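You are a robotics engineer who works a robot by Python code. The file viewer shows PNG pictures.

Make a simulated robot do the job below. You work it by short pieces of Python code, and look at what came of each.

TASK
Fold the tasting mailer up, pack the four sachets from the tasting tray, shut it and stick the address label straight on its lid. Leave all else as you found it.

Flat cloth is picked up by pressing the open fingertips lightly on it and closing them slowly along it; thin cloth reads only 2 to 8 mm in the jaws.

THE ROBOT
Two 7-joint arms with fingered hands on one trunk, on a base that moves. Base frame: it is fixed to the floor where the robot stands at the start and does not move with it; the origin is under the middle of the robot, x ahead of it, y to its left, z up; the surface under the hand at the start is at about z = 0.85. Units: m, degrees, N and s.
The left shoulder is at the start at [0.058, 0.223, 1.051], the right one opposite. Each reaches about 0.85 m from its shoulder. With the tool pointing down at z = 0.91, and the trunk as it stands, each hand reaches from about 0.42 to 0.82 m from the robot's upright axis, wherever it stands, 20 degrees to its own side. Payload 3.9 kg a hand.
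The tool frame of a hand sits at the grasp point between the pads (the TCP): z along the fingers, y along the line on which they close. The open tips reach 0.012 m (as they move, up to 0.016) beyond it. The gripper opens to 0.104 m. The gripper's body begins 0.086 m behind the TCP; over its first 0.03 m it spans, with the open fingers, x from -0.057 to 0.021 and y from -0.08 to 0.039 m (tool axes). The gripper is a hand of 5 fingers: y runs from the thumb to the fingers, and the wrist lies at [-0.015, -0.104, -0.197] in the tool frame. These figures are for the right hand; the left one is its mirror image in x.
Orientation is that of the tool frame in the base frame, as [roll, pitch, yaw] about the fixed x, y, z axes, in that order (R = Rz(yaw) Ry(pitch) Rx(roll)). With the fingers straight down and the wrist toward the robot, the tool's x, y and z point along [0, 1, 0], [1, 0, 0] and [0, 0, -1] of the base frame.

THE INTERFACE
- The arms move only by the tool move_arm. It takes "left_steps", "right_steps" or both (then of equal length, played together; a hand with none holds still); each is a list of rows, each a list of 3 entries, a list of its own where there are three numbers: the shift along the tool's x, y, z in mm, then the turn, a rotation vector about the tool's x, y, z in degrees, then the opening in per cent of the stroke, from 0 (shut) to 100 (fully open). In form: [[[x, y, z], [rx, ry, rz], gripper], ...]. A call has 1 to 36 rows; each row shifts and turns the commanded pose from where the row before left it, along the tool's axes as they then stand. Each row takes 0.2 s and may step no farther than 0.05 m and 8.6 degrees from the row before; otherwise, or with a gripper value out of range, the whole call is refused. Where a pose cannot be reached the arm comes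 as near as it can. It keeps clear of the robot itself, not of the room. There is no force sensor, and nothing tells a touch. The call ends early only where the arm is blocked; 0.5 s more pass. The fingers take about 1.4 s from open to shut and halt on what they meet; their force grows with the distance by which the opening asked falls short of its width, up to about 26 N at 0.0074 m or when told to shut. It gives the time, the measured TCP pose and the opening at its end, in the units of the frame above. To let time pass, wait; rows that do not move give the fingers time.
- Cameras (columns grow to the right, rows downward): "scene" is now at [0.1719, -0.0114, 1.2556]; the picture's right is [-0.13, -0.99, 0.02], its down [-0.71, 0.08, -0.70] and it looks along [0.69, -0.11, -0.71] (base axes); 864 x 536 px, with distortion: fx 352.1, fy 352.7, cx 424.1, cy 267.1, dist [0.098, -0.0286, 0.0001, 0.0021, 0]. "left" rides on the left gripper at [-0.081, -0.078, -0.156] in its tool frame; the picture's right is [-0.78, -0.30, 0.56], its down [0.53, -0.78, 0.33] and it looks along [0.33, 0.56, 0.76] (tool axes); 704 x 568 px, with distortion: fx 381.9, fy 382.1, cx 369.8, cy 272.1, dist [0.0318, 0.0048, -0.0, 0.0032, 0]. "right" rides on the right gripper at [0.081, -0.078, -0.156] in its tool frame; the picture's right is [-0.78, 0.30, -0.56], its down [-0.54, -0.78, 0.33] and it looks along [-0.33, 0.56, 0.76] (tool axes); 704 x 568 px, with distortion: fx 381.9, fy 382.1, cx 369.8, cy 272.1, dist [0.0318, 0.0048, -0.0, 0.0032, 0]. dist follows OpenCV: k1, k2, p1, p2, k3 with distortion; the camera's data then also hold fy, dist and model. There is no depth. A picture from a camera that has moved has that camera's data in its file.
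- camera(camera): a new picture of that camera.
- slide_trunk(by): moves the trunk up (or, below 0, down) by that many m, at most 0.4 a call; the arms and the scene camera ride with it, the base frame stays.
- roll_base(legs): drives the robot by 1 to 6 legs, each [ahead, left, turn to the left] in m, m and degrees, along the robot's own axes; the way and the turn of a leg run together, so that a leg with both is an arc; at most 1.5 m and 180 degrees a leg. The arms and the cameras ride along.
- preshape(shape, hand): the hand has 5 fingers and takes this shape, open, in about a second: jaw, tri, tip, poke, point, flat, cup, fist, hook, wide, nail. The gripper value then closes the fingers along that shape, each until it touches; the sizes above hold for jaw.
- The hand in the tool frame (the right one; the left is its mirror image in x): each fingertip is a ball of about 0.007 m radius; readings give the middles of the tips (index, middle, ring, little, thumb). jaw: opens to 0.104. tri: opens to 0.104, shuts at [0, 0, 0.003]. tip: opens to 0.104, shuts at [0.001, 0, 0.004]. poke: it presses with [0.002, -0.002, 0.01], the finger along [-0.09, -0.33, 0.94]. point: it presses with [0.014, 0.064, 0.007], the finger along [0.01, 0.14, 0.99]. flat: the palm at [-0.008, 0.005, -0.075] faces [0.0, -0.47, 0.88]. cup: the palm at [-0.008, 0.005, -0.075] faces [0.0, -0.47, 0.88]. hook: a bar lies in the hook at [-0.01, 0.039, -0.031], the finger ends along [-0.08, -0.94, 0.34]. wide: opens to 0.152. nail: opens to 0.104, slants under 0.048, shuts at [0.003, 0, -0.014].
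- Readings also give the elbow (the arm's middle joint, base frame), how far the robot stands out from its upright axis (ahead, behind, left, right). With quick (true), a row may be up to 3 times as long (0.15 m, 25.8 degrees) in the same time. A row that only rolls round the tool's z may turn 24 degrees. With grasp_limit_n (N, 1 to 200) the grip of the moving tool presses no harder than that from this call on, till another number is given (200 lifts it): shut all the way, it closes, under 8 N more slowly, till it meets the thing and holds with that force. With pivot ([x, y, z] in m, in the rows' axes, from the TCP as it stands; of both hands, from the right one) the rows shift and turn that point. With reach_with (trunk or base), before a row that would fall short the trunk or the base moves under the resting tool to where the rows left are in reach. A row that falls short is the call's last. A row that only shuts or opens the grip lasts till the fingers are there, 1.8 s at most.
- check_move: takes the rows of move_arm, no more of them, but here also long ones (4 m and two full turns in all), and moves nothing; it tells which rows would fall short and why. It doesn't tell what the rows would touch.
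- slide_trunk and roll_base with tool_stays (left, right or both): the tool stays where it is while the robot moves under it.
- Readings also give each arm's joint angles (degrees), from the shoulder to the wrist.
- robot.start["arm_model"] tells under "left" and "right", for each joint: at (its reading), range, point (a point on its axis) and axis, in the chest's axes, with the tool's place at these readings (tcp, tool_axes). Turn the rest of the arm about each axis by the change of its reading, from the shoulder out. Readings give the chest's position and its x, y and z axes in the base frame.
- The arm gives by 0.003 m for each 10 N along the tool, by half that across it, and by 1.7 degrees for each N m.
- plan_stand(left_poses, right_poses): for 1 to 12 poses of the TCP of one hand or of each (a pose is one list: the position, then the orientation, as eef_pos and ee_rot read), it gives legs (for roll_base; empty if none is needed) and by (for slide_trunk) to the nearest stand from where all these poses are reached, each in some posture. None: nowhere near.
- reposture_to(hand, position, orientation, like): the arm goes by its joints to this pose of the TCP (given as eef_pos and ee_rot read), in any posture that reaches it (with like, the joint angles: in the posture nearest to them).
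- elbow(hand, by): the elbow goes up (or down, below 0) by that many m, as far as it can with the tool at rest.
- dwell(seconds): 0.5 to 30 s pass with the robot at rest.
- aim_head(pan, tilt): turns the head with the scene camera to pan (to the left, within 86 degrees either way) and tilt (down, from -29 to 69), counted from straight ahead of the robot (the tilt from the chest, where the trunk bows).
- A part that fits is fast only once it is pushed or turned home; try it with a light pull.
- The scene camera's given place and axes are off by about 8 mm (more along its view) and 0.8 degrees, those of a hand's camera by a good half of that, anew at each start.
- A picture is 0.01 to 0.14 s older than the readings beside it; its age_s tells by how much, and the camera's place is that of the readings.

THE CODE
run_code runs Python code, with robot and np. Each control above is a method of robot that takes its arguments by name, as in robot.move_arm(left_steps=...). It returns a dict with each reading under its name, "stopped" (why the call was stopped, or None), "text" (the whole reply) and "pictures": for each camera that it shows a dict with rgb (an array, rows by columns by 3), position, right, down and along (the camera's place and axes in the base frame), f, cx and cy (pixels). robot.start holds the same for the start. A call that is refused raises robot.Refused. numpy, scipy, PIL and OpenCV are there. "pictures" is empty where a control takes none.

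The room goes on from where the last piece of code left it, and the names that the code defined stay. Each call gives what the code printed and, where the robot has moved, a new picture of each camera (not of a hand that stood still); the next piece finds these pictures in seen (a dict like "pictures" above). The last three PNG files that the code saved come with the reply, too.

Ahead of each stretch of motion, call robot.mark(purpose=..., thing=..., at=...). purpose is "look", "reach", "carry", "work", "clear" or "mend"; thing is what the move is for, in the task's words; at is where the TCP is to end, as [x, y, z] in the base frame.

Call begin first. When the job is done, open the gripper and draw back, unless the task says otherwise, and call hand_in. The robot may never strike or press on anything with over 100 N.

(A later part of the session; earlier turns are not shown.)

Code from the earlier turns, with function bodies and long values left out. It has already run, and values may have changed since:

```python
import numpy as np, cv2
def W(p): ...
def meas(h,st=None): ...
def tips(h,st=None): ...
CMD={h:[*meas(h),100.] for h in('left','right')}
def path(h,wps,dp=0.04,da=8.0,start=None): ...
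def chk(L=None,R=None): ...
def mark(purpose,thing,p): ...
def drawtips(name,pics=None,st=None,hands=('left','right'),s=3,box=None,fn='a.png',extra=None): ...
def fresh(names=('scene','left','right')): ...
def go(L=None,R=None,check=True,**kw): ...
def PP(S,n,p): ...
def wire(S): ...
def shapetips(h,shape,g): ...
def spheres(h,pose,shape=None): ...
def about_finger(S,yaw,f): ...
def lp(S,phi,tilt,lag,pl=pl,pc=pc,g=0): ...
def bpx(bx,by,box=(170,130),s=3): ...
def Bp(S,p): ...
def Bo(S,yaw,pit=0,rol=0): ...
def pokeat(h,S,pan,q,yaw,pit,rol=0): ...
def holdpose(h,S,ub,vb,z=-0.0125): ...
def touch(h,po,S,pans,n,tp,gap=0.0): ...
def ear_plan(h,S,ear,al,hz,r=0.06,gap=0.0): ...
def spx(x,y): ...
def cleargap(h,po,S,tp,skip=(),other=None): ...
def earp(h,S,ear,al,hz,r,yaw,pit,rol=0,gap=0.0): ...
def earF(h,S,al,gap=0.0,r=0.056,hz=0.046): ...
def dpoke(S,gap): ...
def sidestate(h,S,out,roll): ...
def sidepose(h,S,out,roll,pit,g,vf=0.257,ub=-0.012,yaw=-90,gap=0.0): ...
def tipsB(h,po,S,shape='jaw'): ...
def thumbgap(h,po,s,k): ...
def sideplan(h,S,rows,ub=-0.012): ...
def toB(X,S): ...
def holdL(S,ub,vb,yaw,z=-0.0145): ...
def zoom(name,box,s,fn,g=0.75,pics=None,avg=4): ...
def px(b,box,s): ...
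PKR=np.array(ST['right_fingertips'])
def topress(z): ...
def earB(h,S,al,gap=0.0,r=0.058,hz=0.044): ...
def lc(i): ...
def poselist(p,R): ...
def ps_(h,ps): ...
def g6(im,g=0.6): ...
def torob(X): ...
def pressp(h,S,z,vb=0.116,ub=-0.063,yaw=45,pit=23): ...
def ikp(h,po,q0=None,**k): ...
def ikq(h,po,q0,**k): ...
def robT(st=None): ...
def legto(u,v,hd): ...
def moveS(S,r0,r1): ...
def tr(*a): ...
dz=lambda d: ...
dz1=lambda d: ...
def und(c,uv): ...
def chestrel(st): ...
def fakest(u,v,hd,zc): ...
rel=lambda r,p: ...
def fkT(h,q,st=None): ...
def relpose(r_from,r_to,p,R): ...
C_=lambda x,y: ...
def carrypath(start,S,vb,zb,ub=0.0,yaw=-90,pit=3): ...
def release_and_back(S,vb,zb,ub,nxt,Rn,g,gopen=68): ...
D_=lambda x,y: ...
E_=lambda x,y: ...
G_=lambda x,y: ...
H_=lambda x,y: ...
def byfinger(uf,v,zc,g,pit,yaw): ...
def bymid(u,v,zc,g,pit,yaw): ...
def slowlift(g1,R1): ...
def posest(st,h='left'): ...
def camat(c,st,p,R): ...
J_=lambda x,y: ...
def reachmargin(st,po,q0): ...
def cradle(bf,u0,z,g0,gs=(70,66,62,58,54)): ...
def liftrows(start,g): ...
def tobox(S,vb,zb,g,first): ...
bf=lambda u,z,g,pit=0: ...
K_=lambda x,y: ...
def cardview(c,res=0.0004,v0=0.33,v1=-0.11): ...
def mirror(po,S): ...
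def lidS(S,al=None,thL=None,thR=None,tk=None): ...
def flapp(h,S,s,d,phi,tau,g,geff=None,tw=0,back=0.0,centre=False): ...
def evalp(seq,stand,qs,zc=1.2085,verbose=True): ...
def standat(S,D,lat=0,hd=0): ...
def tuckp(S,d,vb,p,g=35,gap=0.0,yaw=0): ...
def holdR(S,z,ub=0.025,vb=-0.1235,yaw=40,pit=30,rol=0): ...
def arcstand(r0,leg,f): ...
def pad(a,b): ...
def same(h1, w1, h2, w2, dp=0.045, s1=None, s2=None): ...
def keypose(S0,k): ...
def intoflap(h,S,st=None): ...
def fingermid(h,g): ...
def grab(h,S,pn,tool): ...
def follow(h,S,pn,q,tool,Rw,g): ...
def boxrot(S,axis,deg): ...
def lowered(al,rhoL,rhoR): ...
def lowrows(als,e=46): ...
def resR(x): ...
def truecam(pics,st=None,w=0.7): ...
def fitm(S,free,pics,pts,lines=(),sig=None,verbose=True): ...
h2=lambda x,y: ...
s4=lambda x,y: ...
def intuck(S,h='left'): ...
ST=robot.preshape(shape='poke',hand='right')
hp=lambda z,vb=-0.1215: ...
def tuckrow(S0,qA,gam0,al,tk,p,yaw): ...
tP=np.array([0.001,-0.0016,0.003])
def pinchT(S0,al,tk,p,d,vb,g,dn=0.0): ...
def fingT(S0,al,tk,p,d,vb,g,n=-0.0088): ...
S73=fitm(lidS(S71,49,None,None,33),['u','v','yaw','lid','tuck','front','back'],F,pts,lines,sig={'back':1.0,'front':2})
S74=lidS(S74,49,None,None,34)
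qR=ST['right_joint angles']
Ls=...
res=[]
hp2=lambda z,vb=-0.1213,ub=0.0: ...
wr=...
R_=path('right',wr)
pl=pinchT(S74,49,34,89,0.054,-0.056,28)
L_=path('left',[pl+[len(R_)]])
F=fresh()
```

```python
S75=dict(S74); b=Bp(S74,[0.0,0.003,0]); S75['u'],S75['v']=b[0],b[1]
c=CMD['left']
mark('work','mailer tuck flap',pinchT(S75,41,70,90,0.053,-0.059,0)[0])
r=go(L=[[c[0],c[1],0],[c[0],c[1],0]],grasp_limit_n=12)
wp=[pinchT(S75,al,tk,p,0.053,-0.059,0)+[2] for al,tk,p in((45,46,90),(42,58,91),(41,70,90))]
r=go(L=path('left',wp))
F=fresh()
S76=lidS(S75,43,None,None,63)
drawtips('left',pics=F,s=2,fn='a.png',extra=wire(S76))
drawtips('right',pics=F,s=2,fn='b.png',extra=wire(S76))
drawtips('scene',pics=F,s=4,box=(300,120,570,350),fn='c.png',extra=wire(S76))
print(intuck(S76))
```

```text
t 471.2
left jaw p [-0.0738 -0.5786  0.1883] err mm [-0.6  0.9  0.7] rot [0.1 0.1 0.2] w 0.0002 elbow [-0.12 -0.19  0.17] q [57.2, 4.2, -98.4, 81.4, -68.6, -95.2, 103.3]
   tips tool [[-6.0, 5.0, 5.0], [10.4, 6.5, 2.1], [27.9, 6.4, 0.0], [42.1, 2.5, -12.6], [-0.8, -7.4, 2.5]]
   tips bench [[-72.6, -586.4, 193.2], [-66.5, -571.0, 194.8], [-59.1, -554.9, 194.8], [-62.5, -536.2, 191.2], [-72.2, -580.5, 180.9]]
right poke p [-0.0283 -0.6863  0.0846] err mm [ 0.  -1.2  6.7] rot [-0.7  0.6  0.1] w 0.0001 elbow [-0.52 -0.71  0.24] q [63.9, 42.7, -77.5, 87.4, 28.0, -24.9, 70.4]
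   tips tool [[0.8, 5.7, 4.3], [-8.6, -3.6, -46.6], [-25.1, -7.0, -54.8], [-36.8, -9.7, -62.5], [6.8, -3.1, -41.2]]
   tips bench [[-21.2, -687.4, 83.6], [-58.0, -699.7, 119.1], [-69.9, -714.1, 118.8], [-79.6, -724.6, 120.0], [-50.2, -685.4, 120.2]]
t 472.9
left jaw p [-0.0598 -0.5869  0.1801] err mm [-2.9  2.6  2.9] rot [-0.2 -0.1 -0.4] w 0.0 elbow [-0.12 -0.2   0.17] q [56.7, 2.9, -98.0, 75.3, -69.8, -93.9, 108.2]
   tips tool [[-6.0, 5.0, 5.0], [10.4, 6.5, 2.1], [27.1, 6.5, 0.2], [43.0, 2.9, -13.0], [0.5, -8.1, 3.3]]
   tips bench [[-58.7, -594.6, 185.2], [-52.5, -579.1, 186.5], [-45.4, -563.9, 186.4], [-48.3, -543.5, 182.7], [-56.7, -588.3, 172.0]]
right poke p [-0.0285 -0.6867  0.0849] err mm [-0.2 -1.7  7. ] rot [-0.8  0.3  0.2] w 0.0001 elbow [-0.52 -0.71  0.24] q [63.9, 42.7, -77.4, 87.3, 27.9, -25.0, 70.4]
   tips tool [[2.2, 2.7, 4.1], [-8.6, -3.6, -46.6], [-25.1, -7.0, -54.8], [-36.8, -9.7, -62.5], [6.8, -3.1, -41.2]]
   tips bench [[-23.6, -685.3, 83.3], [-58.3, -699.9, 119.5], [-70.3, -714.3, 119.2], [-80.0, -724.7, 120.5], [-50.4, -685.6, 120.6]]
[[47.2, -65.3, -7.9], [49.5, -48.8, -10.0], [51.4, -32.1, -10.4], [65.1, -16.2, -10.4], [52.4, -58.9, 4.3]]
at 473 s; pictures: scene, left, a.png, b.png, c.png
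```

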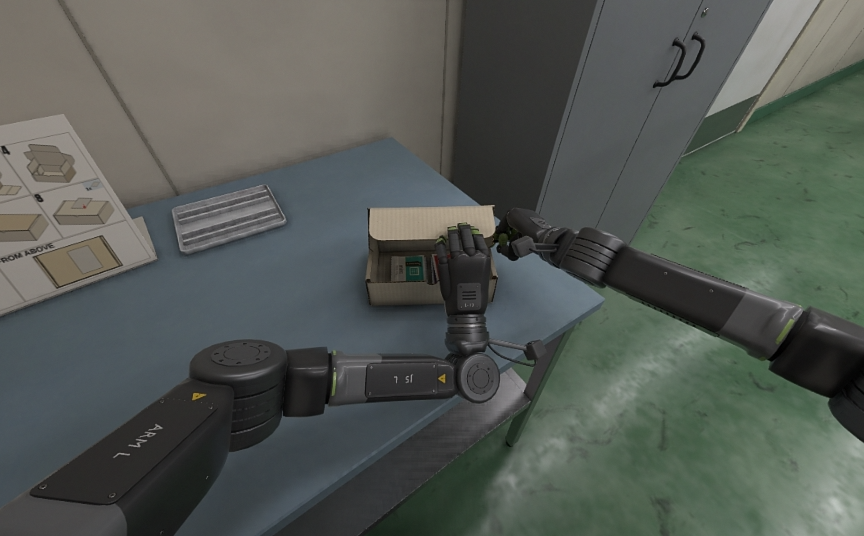

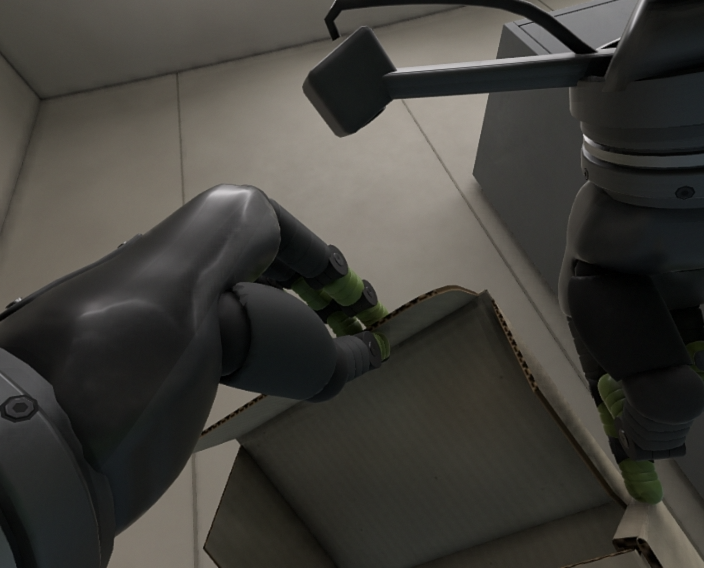

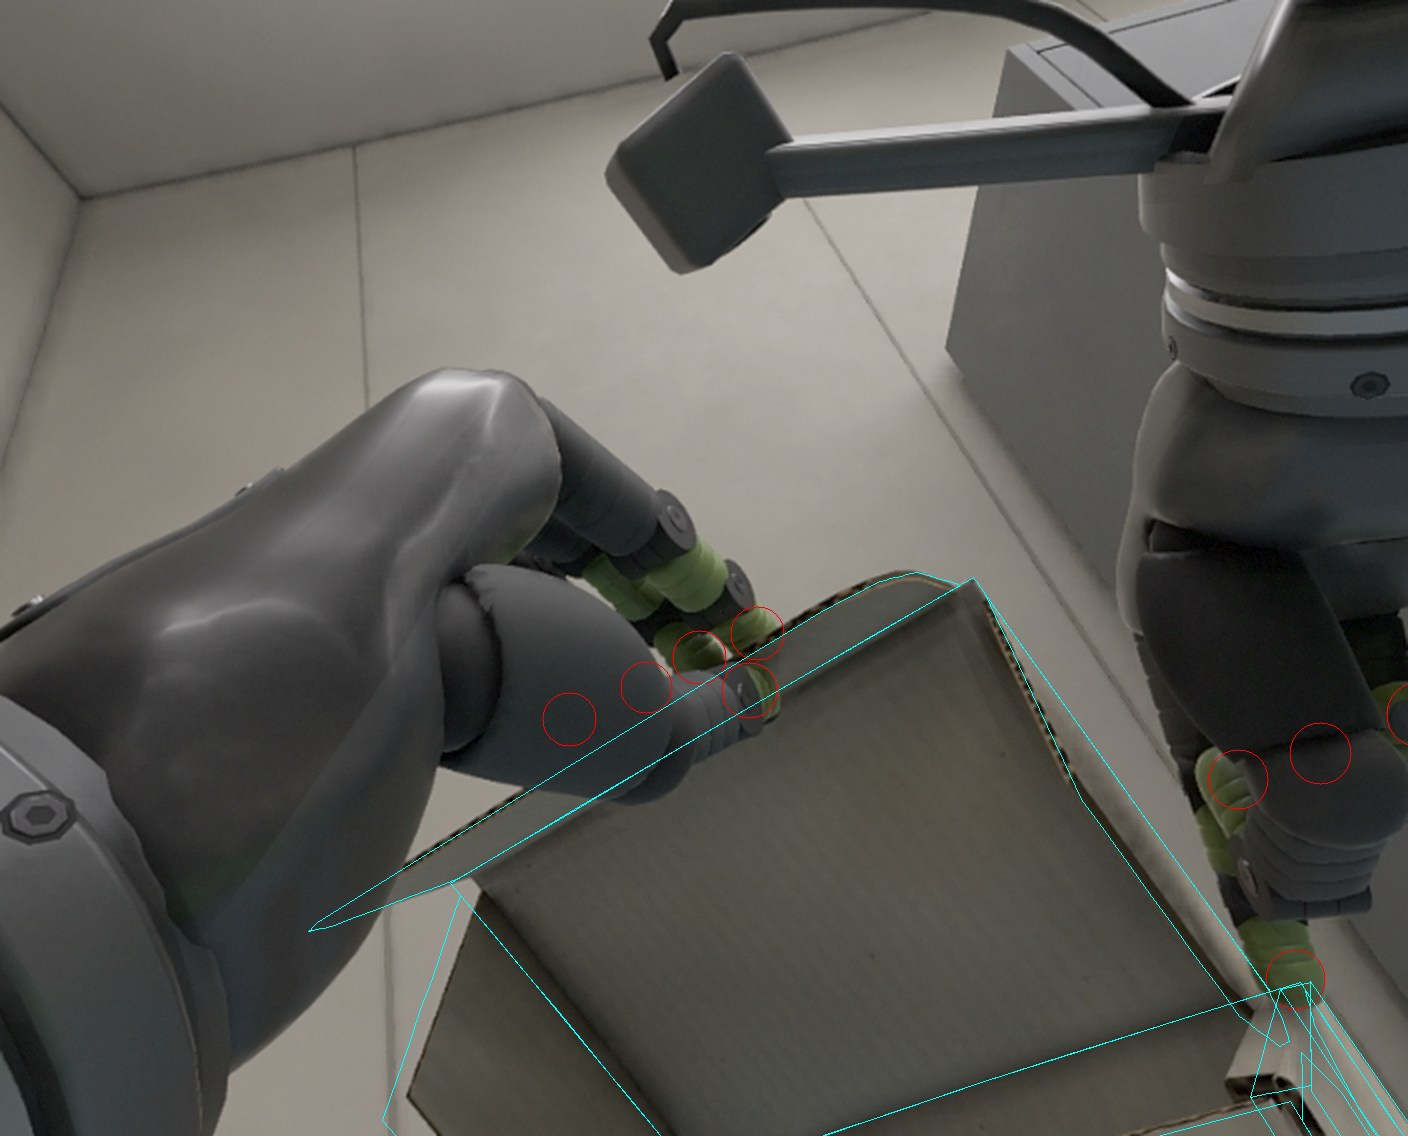

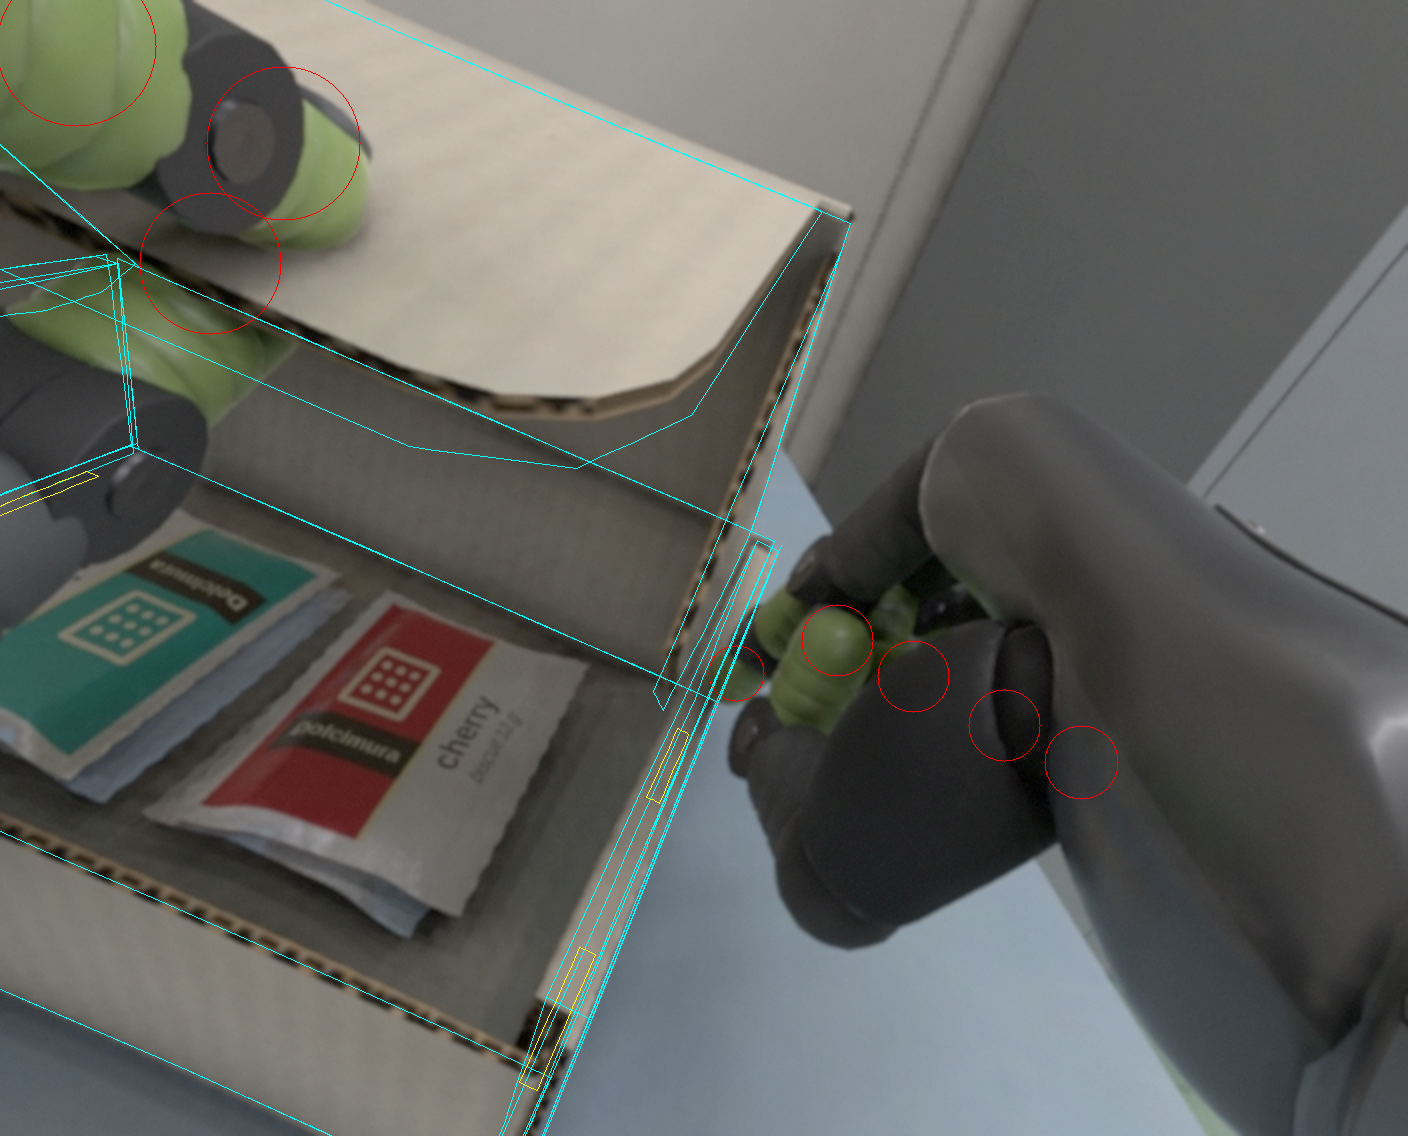

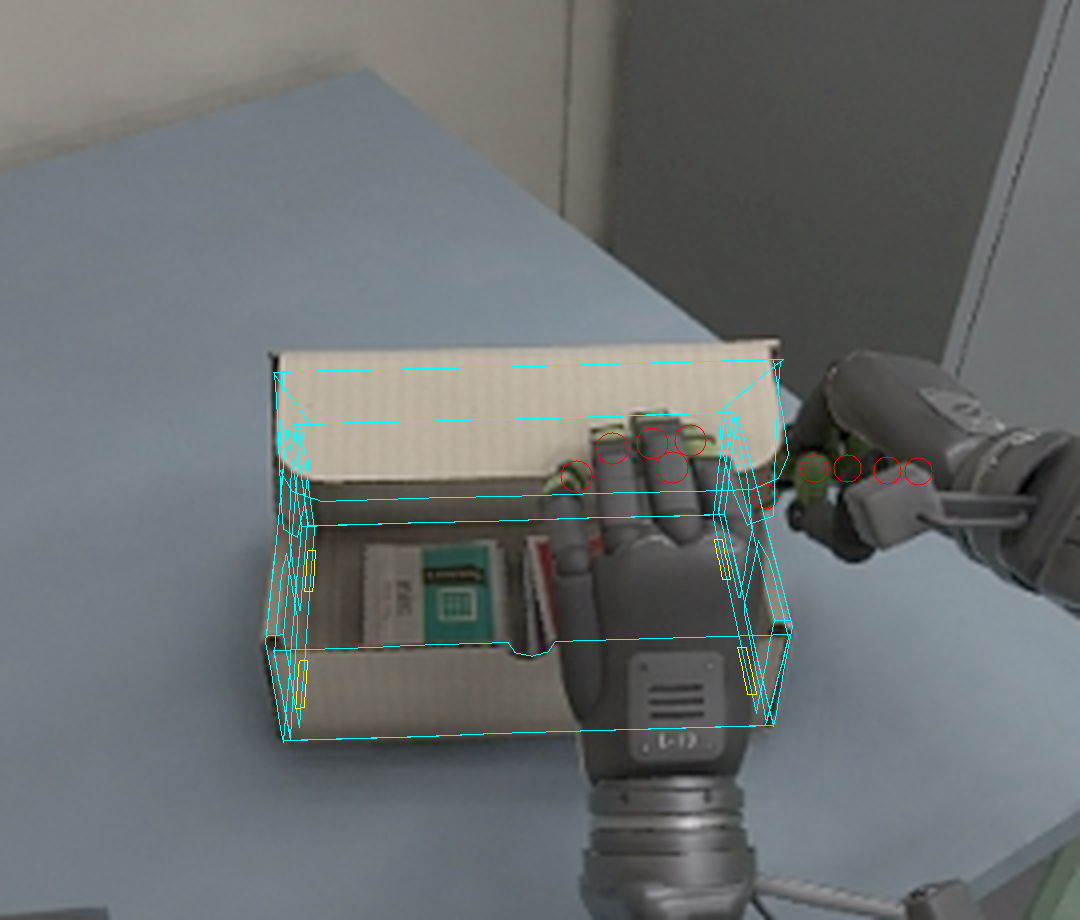

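```python
wp=[pinchT(S75,al,tk,p,0.053,-0.059,0)+[2] for al,tk,p in((42.5,81,86),(45,92,81))]
print([np.round(w[0]+w[1]@np.array([0.015,-0.104,-0.197]),3) for w in wp])
mark('work','mailer tuck flap',wp[-1][0])
r=go(L=path('left',wp))
F=fresh()
S76=lidS(S75,45,None,None,82)
drawtips('left',pics=F,s=2,fn='a.png',extra=wire(S76))
drawtips('right',pics=F,s=2,fn='b.png',extra=wire(S76))
drawtips('scene',pics=F,s=4,box=(300,120,570,350),fn='c.png',extra=wire(S76))
print(intuck(S76))
```

```text
[array([-0.221, -0.471,  0.074]), array([-0.224, -0.469,  0.079])]
t 474.3
left jaw p [-0.0551 -0.5888  0.1554] err mm [-3.   3.7  5. ] rot [-1.2 -0.2  0. ] w 0.0011 elbow [-0.12 -0.19  0.16] q [55.0, 3.6, -95.8, 77.7, -64.3, -90.5, 105.8]
   tips tool [[-4.8, 6.4, 4.1], [11.2, 7.4, 3.2], [27.1, 4.5, -0.7], [41.6, 3.1, -12.3], [-0.7, -12.8, 4.9]]
   tips bench [[-53.4, -595.5, 161.2], [-45.7, -581.5, 162.3], [-40.9, -565.7, 160.0], [-43.2, -547.2, 160.1], [-52.8, -591.0, 142.1]]
right poke p [-0.03   -0.6854  0.0848] err mm [-1.7 -0.3  6.9] rot [-0.7  0.5  0.1] w 0.0001 elbow [-0.52 -0.72  0.24] q [64.0, 42.6, -77.5, 87.3, 28.1, -24.9, 70.3]
   tips tool [[3.4, -2.3, 1.8], [-8.6, -3.6, -46.6], [-25.1, -7.0, -54.8], [-36.8, -9.7, -62.5], [6.6, -3.9, -40.6]]
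   tips bench [[-29.9, -681.1, 83.5], [-59.8, -698.7, 119.4], [-71.7, -713.1, 119.1], [-81.3, -723.6, 120.3], [-52.3, -684.1, 119.6]]
[[46.4, -63.3, -2.8], [46.3, -47.3, -4.1], [51.0, -31.3, -4.8], [60.2, -16.8, -11.9], [59.3, -59.2, 11.4]]
at 474 s; pictures: scene, left, a.png, b.png, c.png
```

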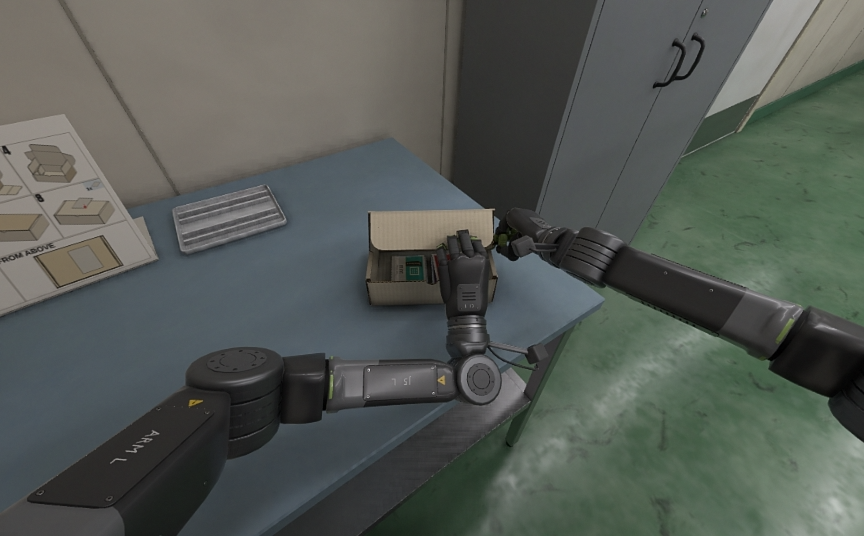

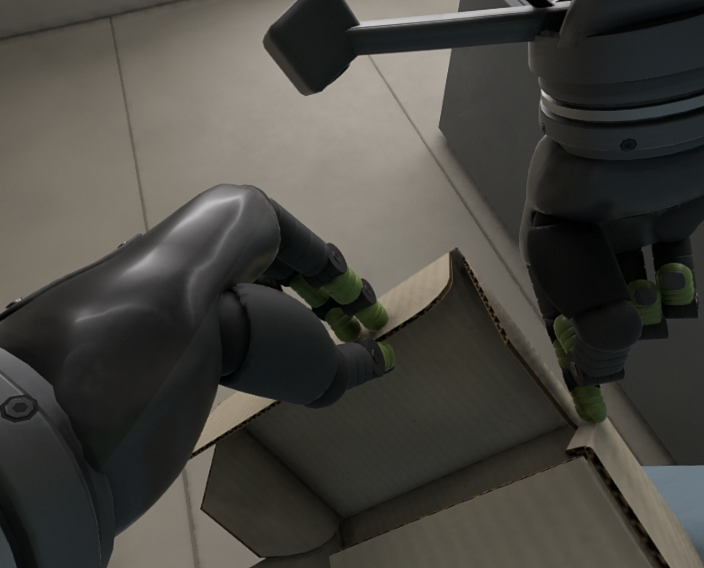

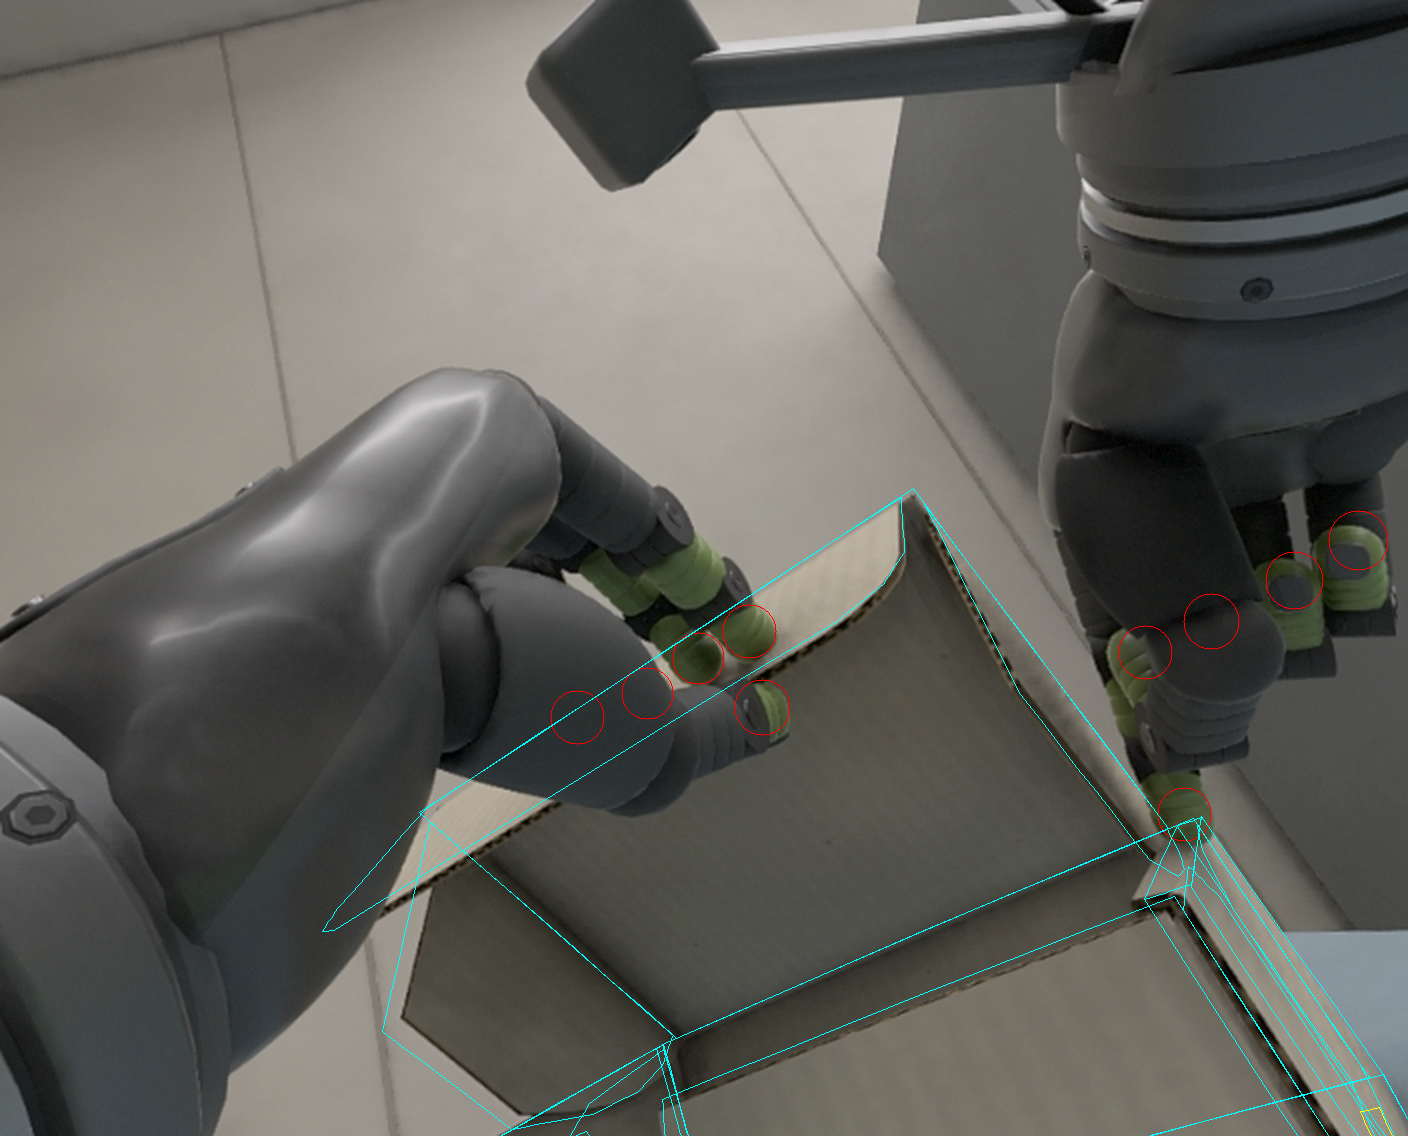

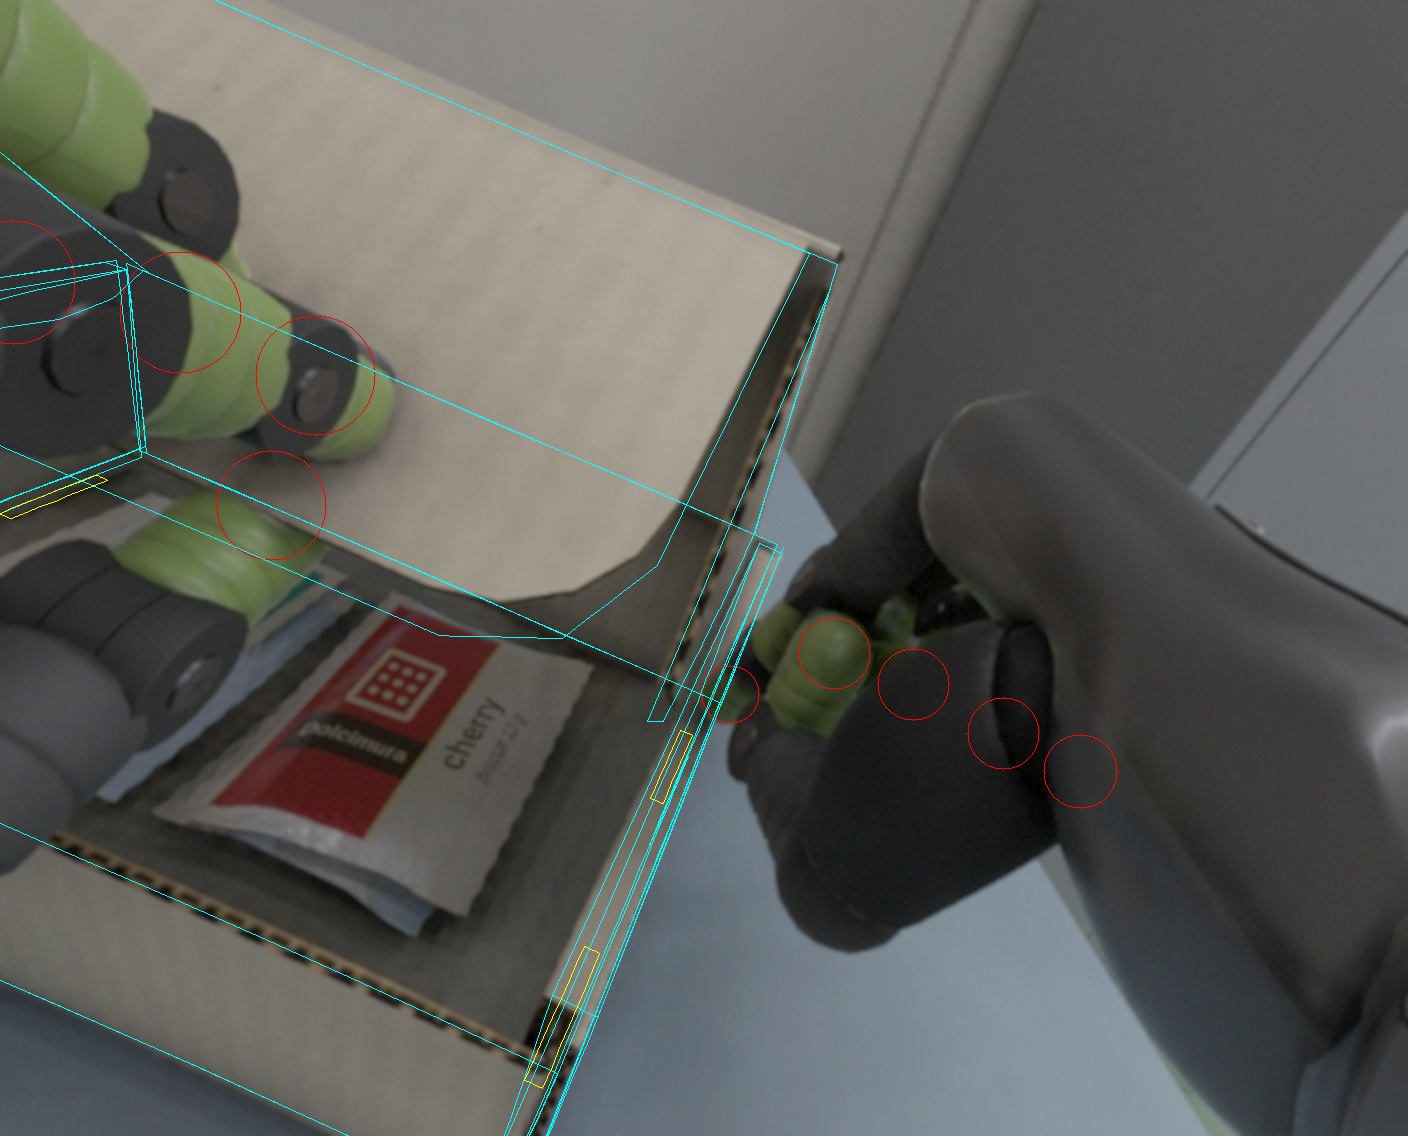

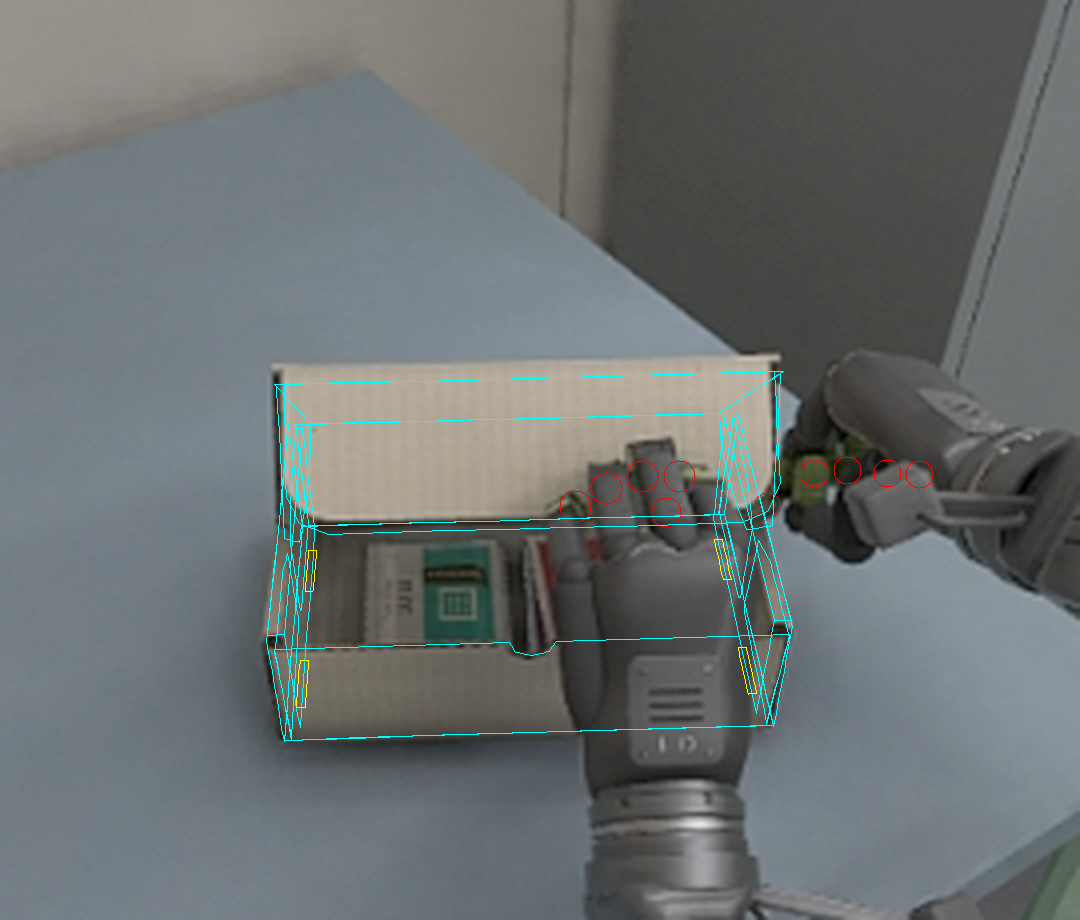

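```python
c=CMD['left']; print('now',np.round(toB(W(c[0]+c[1]@fingermid('left',0)),S75)*1000,1))
plan=[(45,93,80,0.048,6),(47,95,77,0.0472,12),(49,97,74,0.0464,18),(51,99,71,0.0456,23),(53,101,68,0.0447,27)]
wp=[fingT(S75,al,tk,p,d,-0.0575,g,n=-0.006)+[1] for al,tk,p,d,g in plan]
for w in wp: print(np.round(toB(W(w[0]+w[1]@fingermid('left',w[2])),S75)*1000,1),np.round(w[0]+w[1]@np.array([0.015,-0.104,-0.197]),3))
mark('work','mailer tuck flap',wp[-1][0])
r=go(L=path('left',wp),grasp_limit_n=200)
F=fresh()
S76=lidS(S75,53,None,None,96)
drawtips('left',pics=F,s=2,fn='a.png',extra=wire(S76))
drawtips('right',pics=F,s=2,fn='b.png',extra=wire(S76))
drawtips('scene',pics=F,s=4,box=(300,120,570,350),fn='c.png',extra=wire(S76))
print(intuck(S76))
```

```text
now [-63.  -57.5 156.7]
[-65.5 -57.5 155.2] [-0.228 -0.467  0.078]
[-66.4 -57.5 149.5] [-0.232 -0.464  0.08 ]
[-67.2 -57.5 143.9] [-0.236 -0.462  0.084]
[-67.7 -57.5 138.3] [-0.24  -0.459  0.087]
[-68.  -57.5 133. ] [-0.243 -0.458  0.092]
t 475.8
left jaw p [-0.0648 -0.5849  0.1172] err mm [-3.   1.6  2.2] rot [-0.4 -0.1 -0.1] w 0.0334 elbow [-0.12 -0.19  0.15] q [52.9, 4.7, -93.1, 83.8, -53.5, -88.4, 100.2]
   tips tool [[-6.0, 23.6, 2.9], [10.3, 25.1, 2.7], [26.9, 21.2, 0.2], [42.2, 22.7, -11.3], [0.1, -22.0, 3.5]]
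   tips bench [[-58.3, -595.9, 138.1], [-49.4, -582.2, 139.5], [-43.9, -566.1, 136.8], [-44.5, -547.8, 142.4], [-68.9, -582.3, 95.5]]
right poke p [-0.0296 -0.6852  0.0846] err mm [-1.4 -0.2  6.7] rot [-0.7  0.6  0. ] w 0.0001 elbow [-0.52 -0.72  0.25] q [64.1, 42.8, -77.6, 87.6, 28.2, -25.0, 70.3]
   tips tool [[2.4, -1.3, 1.2], [-8.6, -3.6, -46.6], [-25.1, -7.0, -54.8], [-36.8, -9.7, -62.5], [5.5, -3.0, -40.8]]
   tips bench [[-29.3, -682.3, 83.9], [-59.4, -698.7, 119.1], [-71.3, -713.1, 118.8], [-80.9, -723.6, 120.0], [-51.7, -685.5, 119.5]]
[[42.5, -66.2, -7.6], [41.1, -49.9, -8.1], [45.3, -33.3, -9.8], [45.7, -17.9, -21.4], [87.4, -60.1, 0.4]]
at 476 s; pictures: scene, left, a.png, b.png, c.png
```

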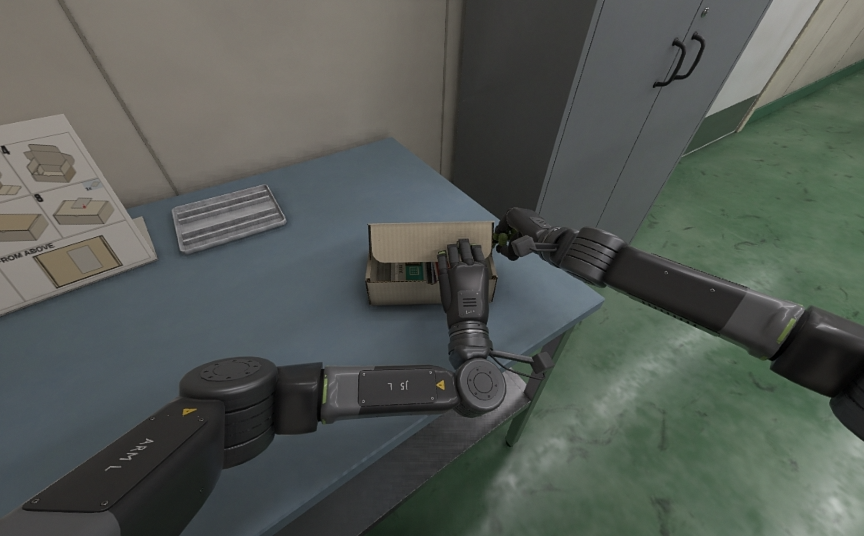

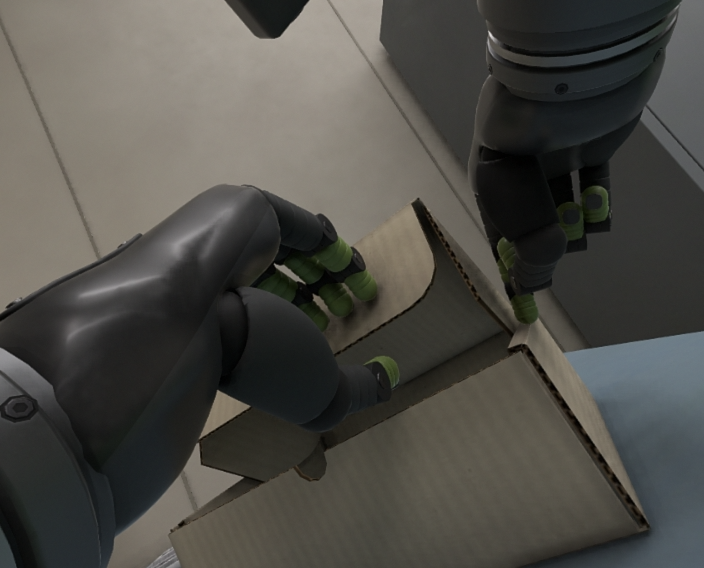

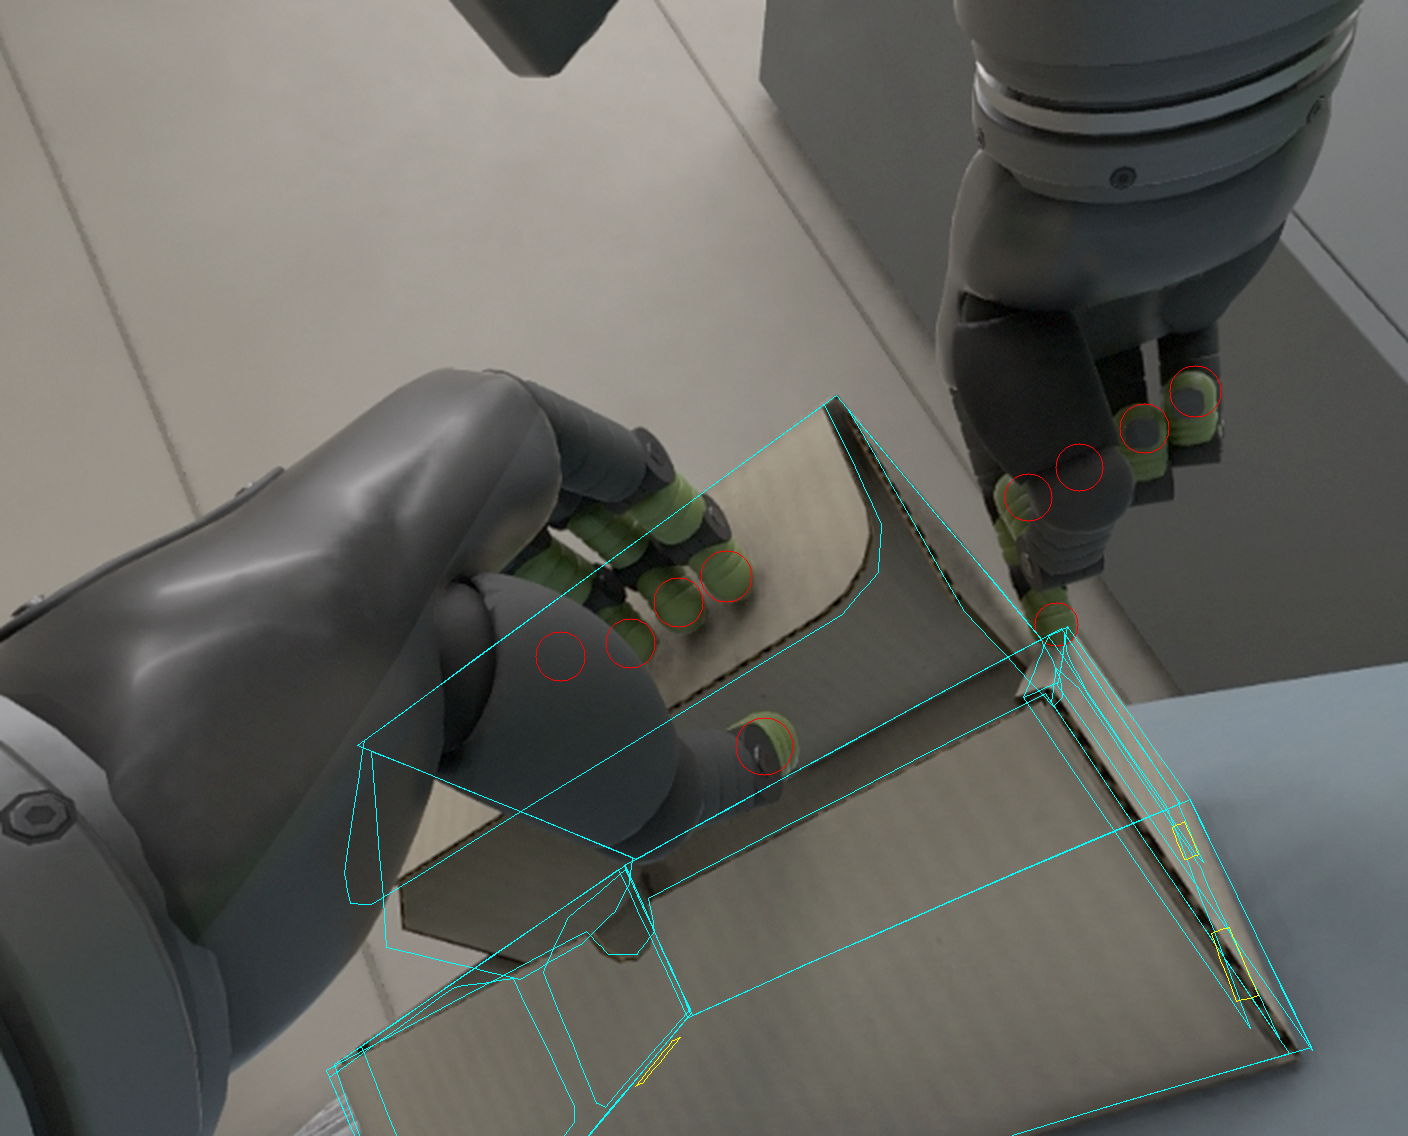

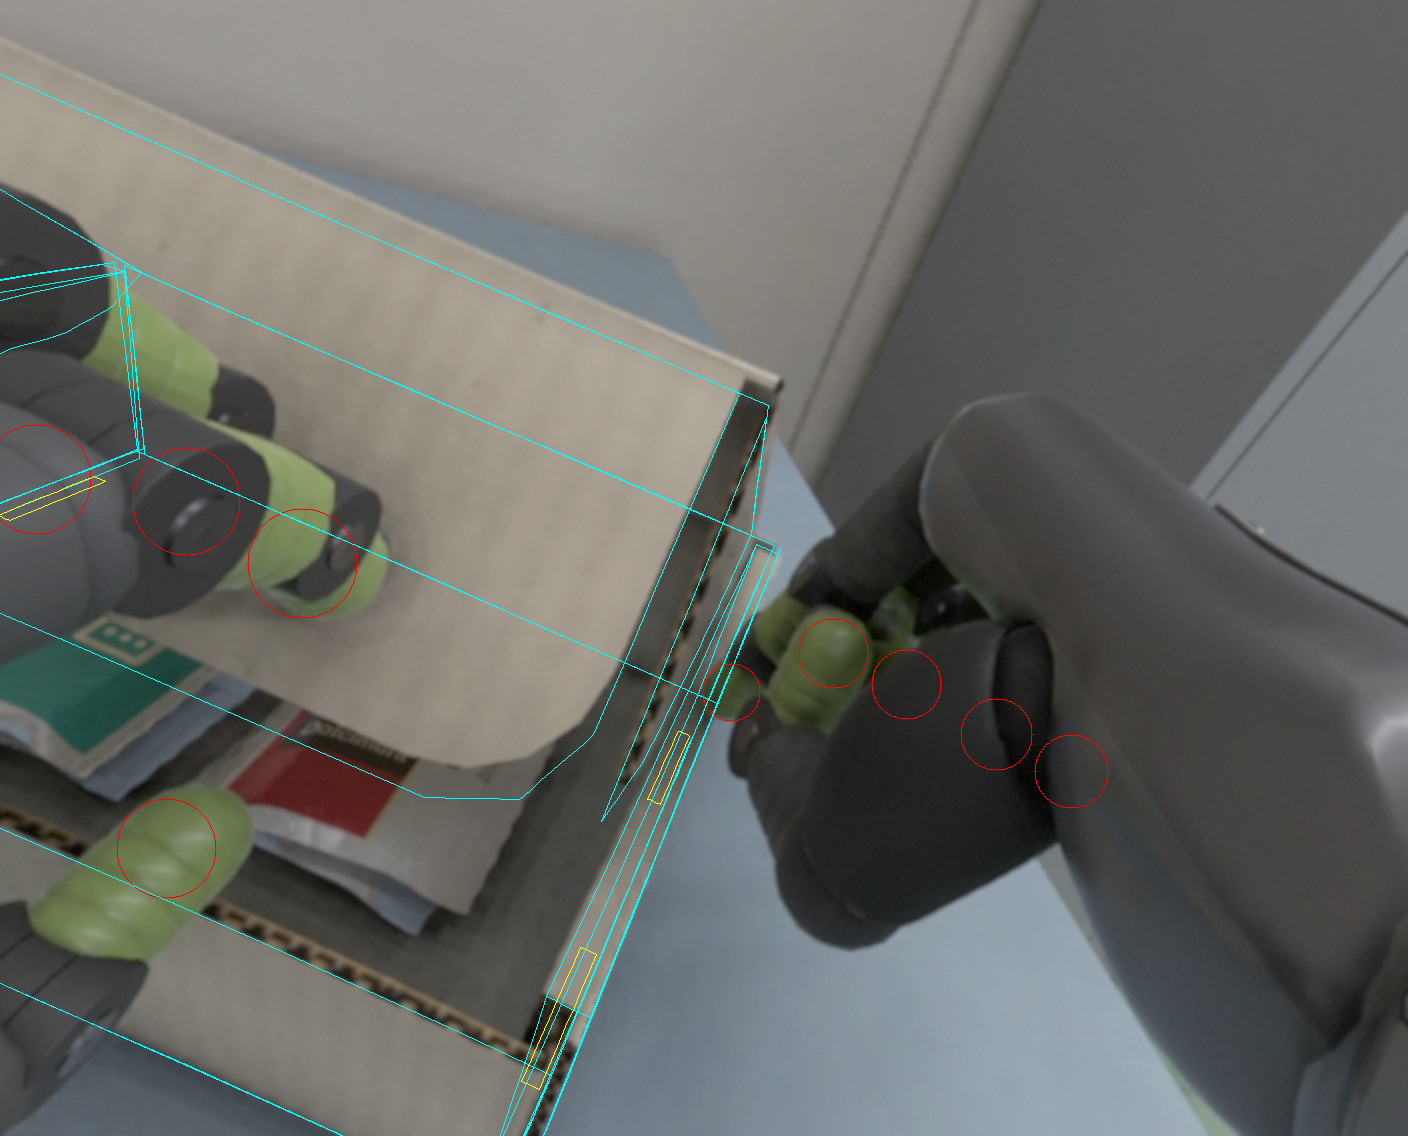

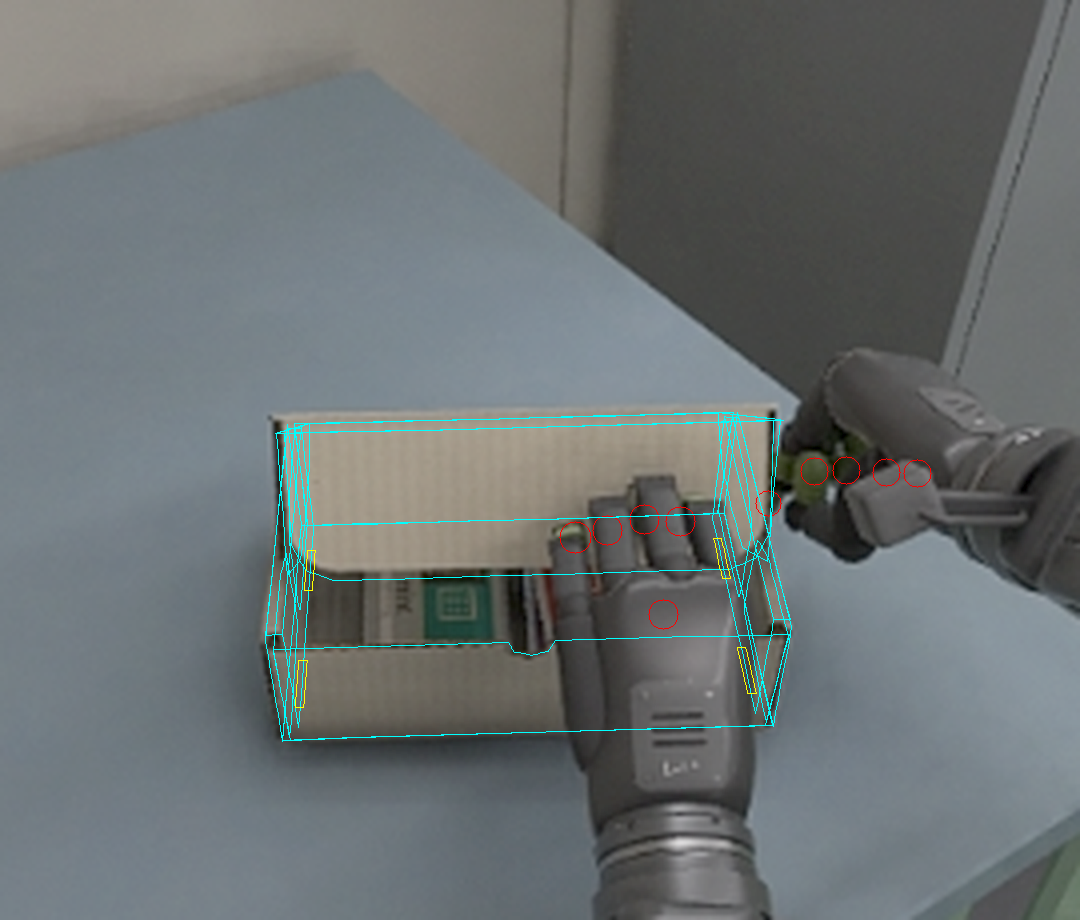

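```python
plan=[(55,103,62,0.0435,29),(57.5,105,56,0.042,31),(61,106,51,0.041,33),(66,106,49,0.040,34),(71,103,48,0.0395,34),(74,101,48,0.0395,34)]
wp=[fingT(S75,al,tk,p,d,-0.0575,g,n=-0.006)+[1] for al,tk,p,d,g in plan]
sk=[(n,'tuck') for n in('index3','middle3','ring3')]
for w,pl in zip(wp,plan):
    S=lidS(S75,pl[0]-1,None,None,pl[1]-5); tp=shapetips('left','jaw',w[2])
    print(pl,np.round(toB(W(w[0]+w[1]@fingermid('left',w[2])),S75)*1000),'thumb',np.round(toB(W(w[0]+w[1]@tp[4]),S75)*1000),'tip',np.round(toB(W(PP(S,'tuck',[0.374,0,0])),S)*1000),cleargap('left',w,S,'jaw',skip=sk,other=spheres('right',meas('right'))))
chk(L=path('left',wp))
```

```text
(55, 103, 62, 0.0435, 29) [-68. -58. 128.] thumb [-90. -60.  89.] tip [-75.  -0. 111.] (3, 'middle2|tuck')
(57.5, 105, 56, 0.042, 31) [-68. -58. 122.] thumb [-96. -60.  84.] tip [-74.  -0. 103.] (1, 'middle2|tuck')
(61, 106, 51, 0.041, 33) [-70. -58. 114.] thumb [-102.  -60.   76.] tip [-75.  -0.  93.] (-1, 'middle2|tuck')
(66, 106, 49, 0.04, 34) [-72. -58. 102.] thumb [-106.  -60.   64.] tip [-75.  -0.  80.] (-3, 'middle2|tuck')
(71, 103, 48, 0.0395, 34) [-76. -58.  89.] thumb [-110.  -60.   53.] tip [-78.  -0.  67.] (-4, 'middle2|tuck')
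(74, 101, 48, 0.0395, 34) [-78. -58.  81.] thumb [-112.  -60.   45.] tip [-80.  -0.  59.] (-4, 'middle2|tuck')
every row is in reach
left fingertips at the last pose, as now bent (base frame): [[0.276, -0.531, 0.932], [0.29, -0.521, 0.933], [0.3, -0.508, 0.932], [0.307, -0.492, 0.941], [0.262, -0.503, 0.898]]
at 476 s; pictures: scene
```

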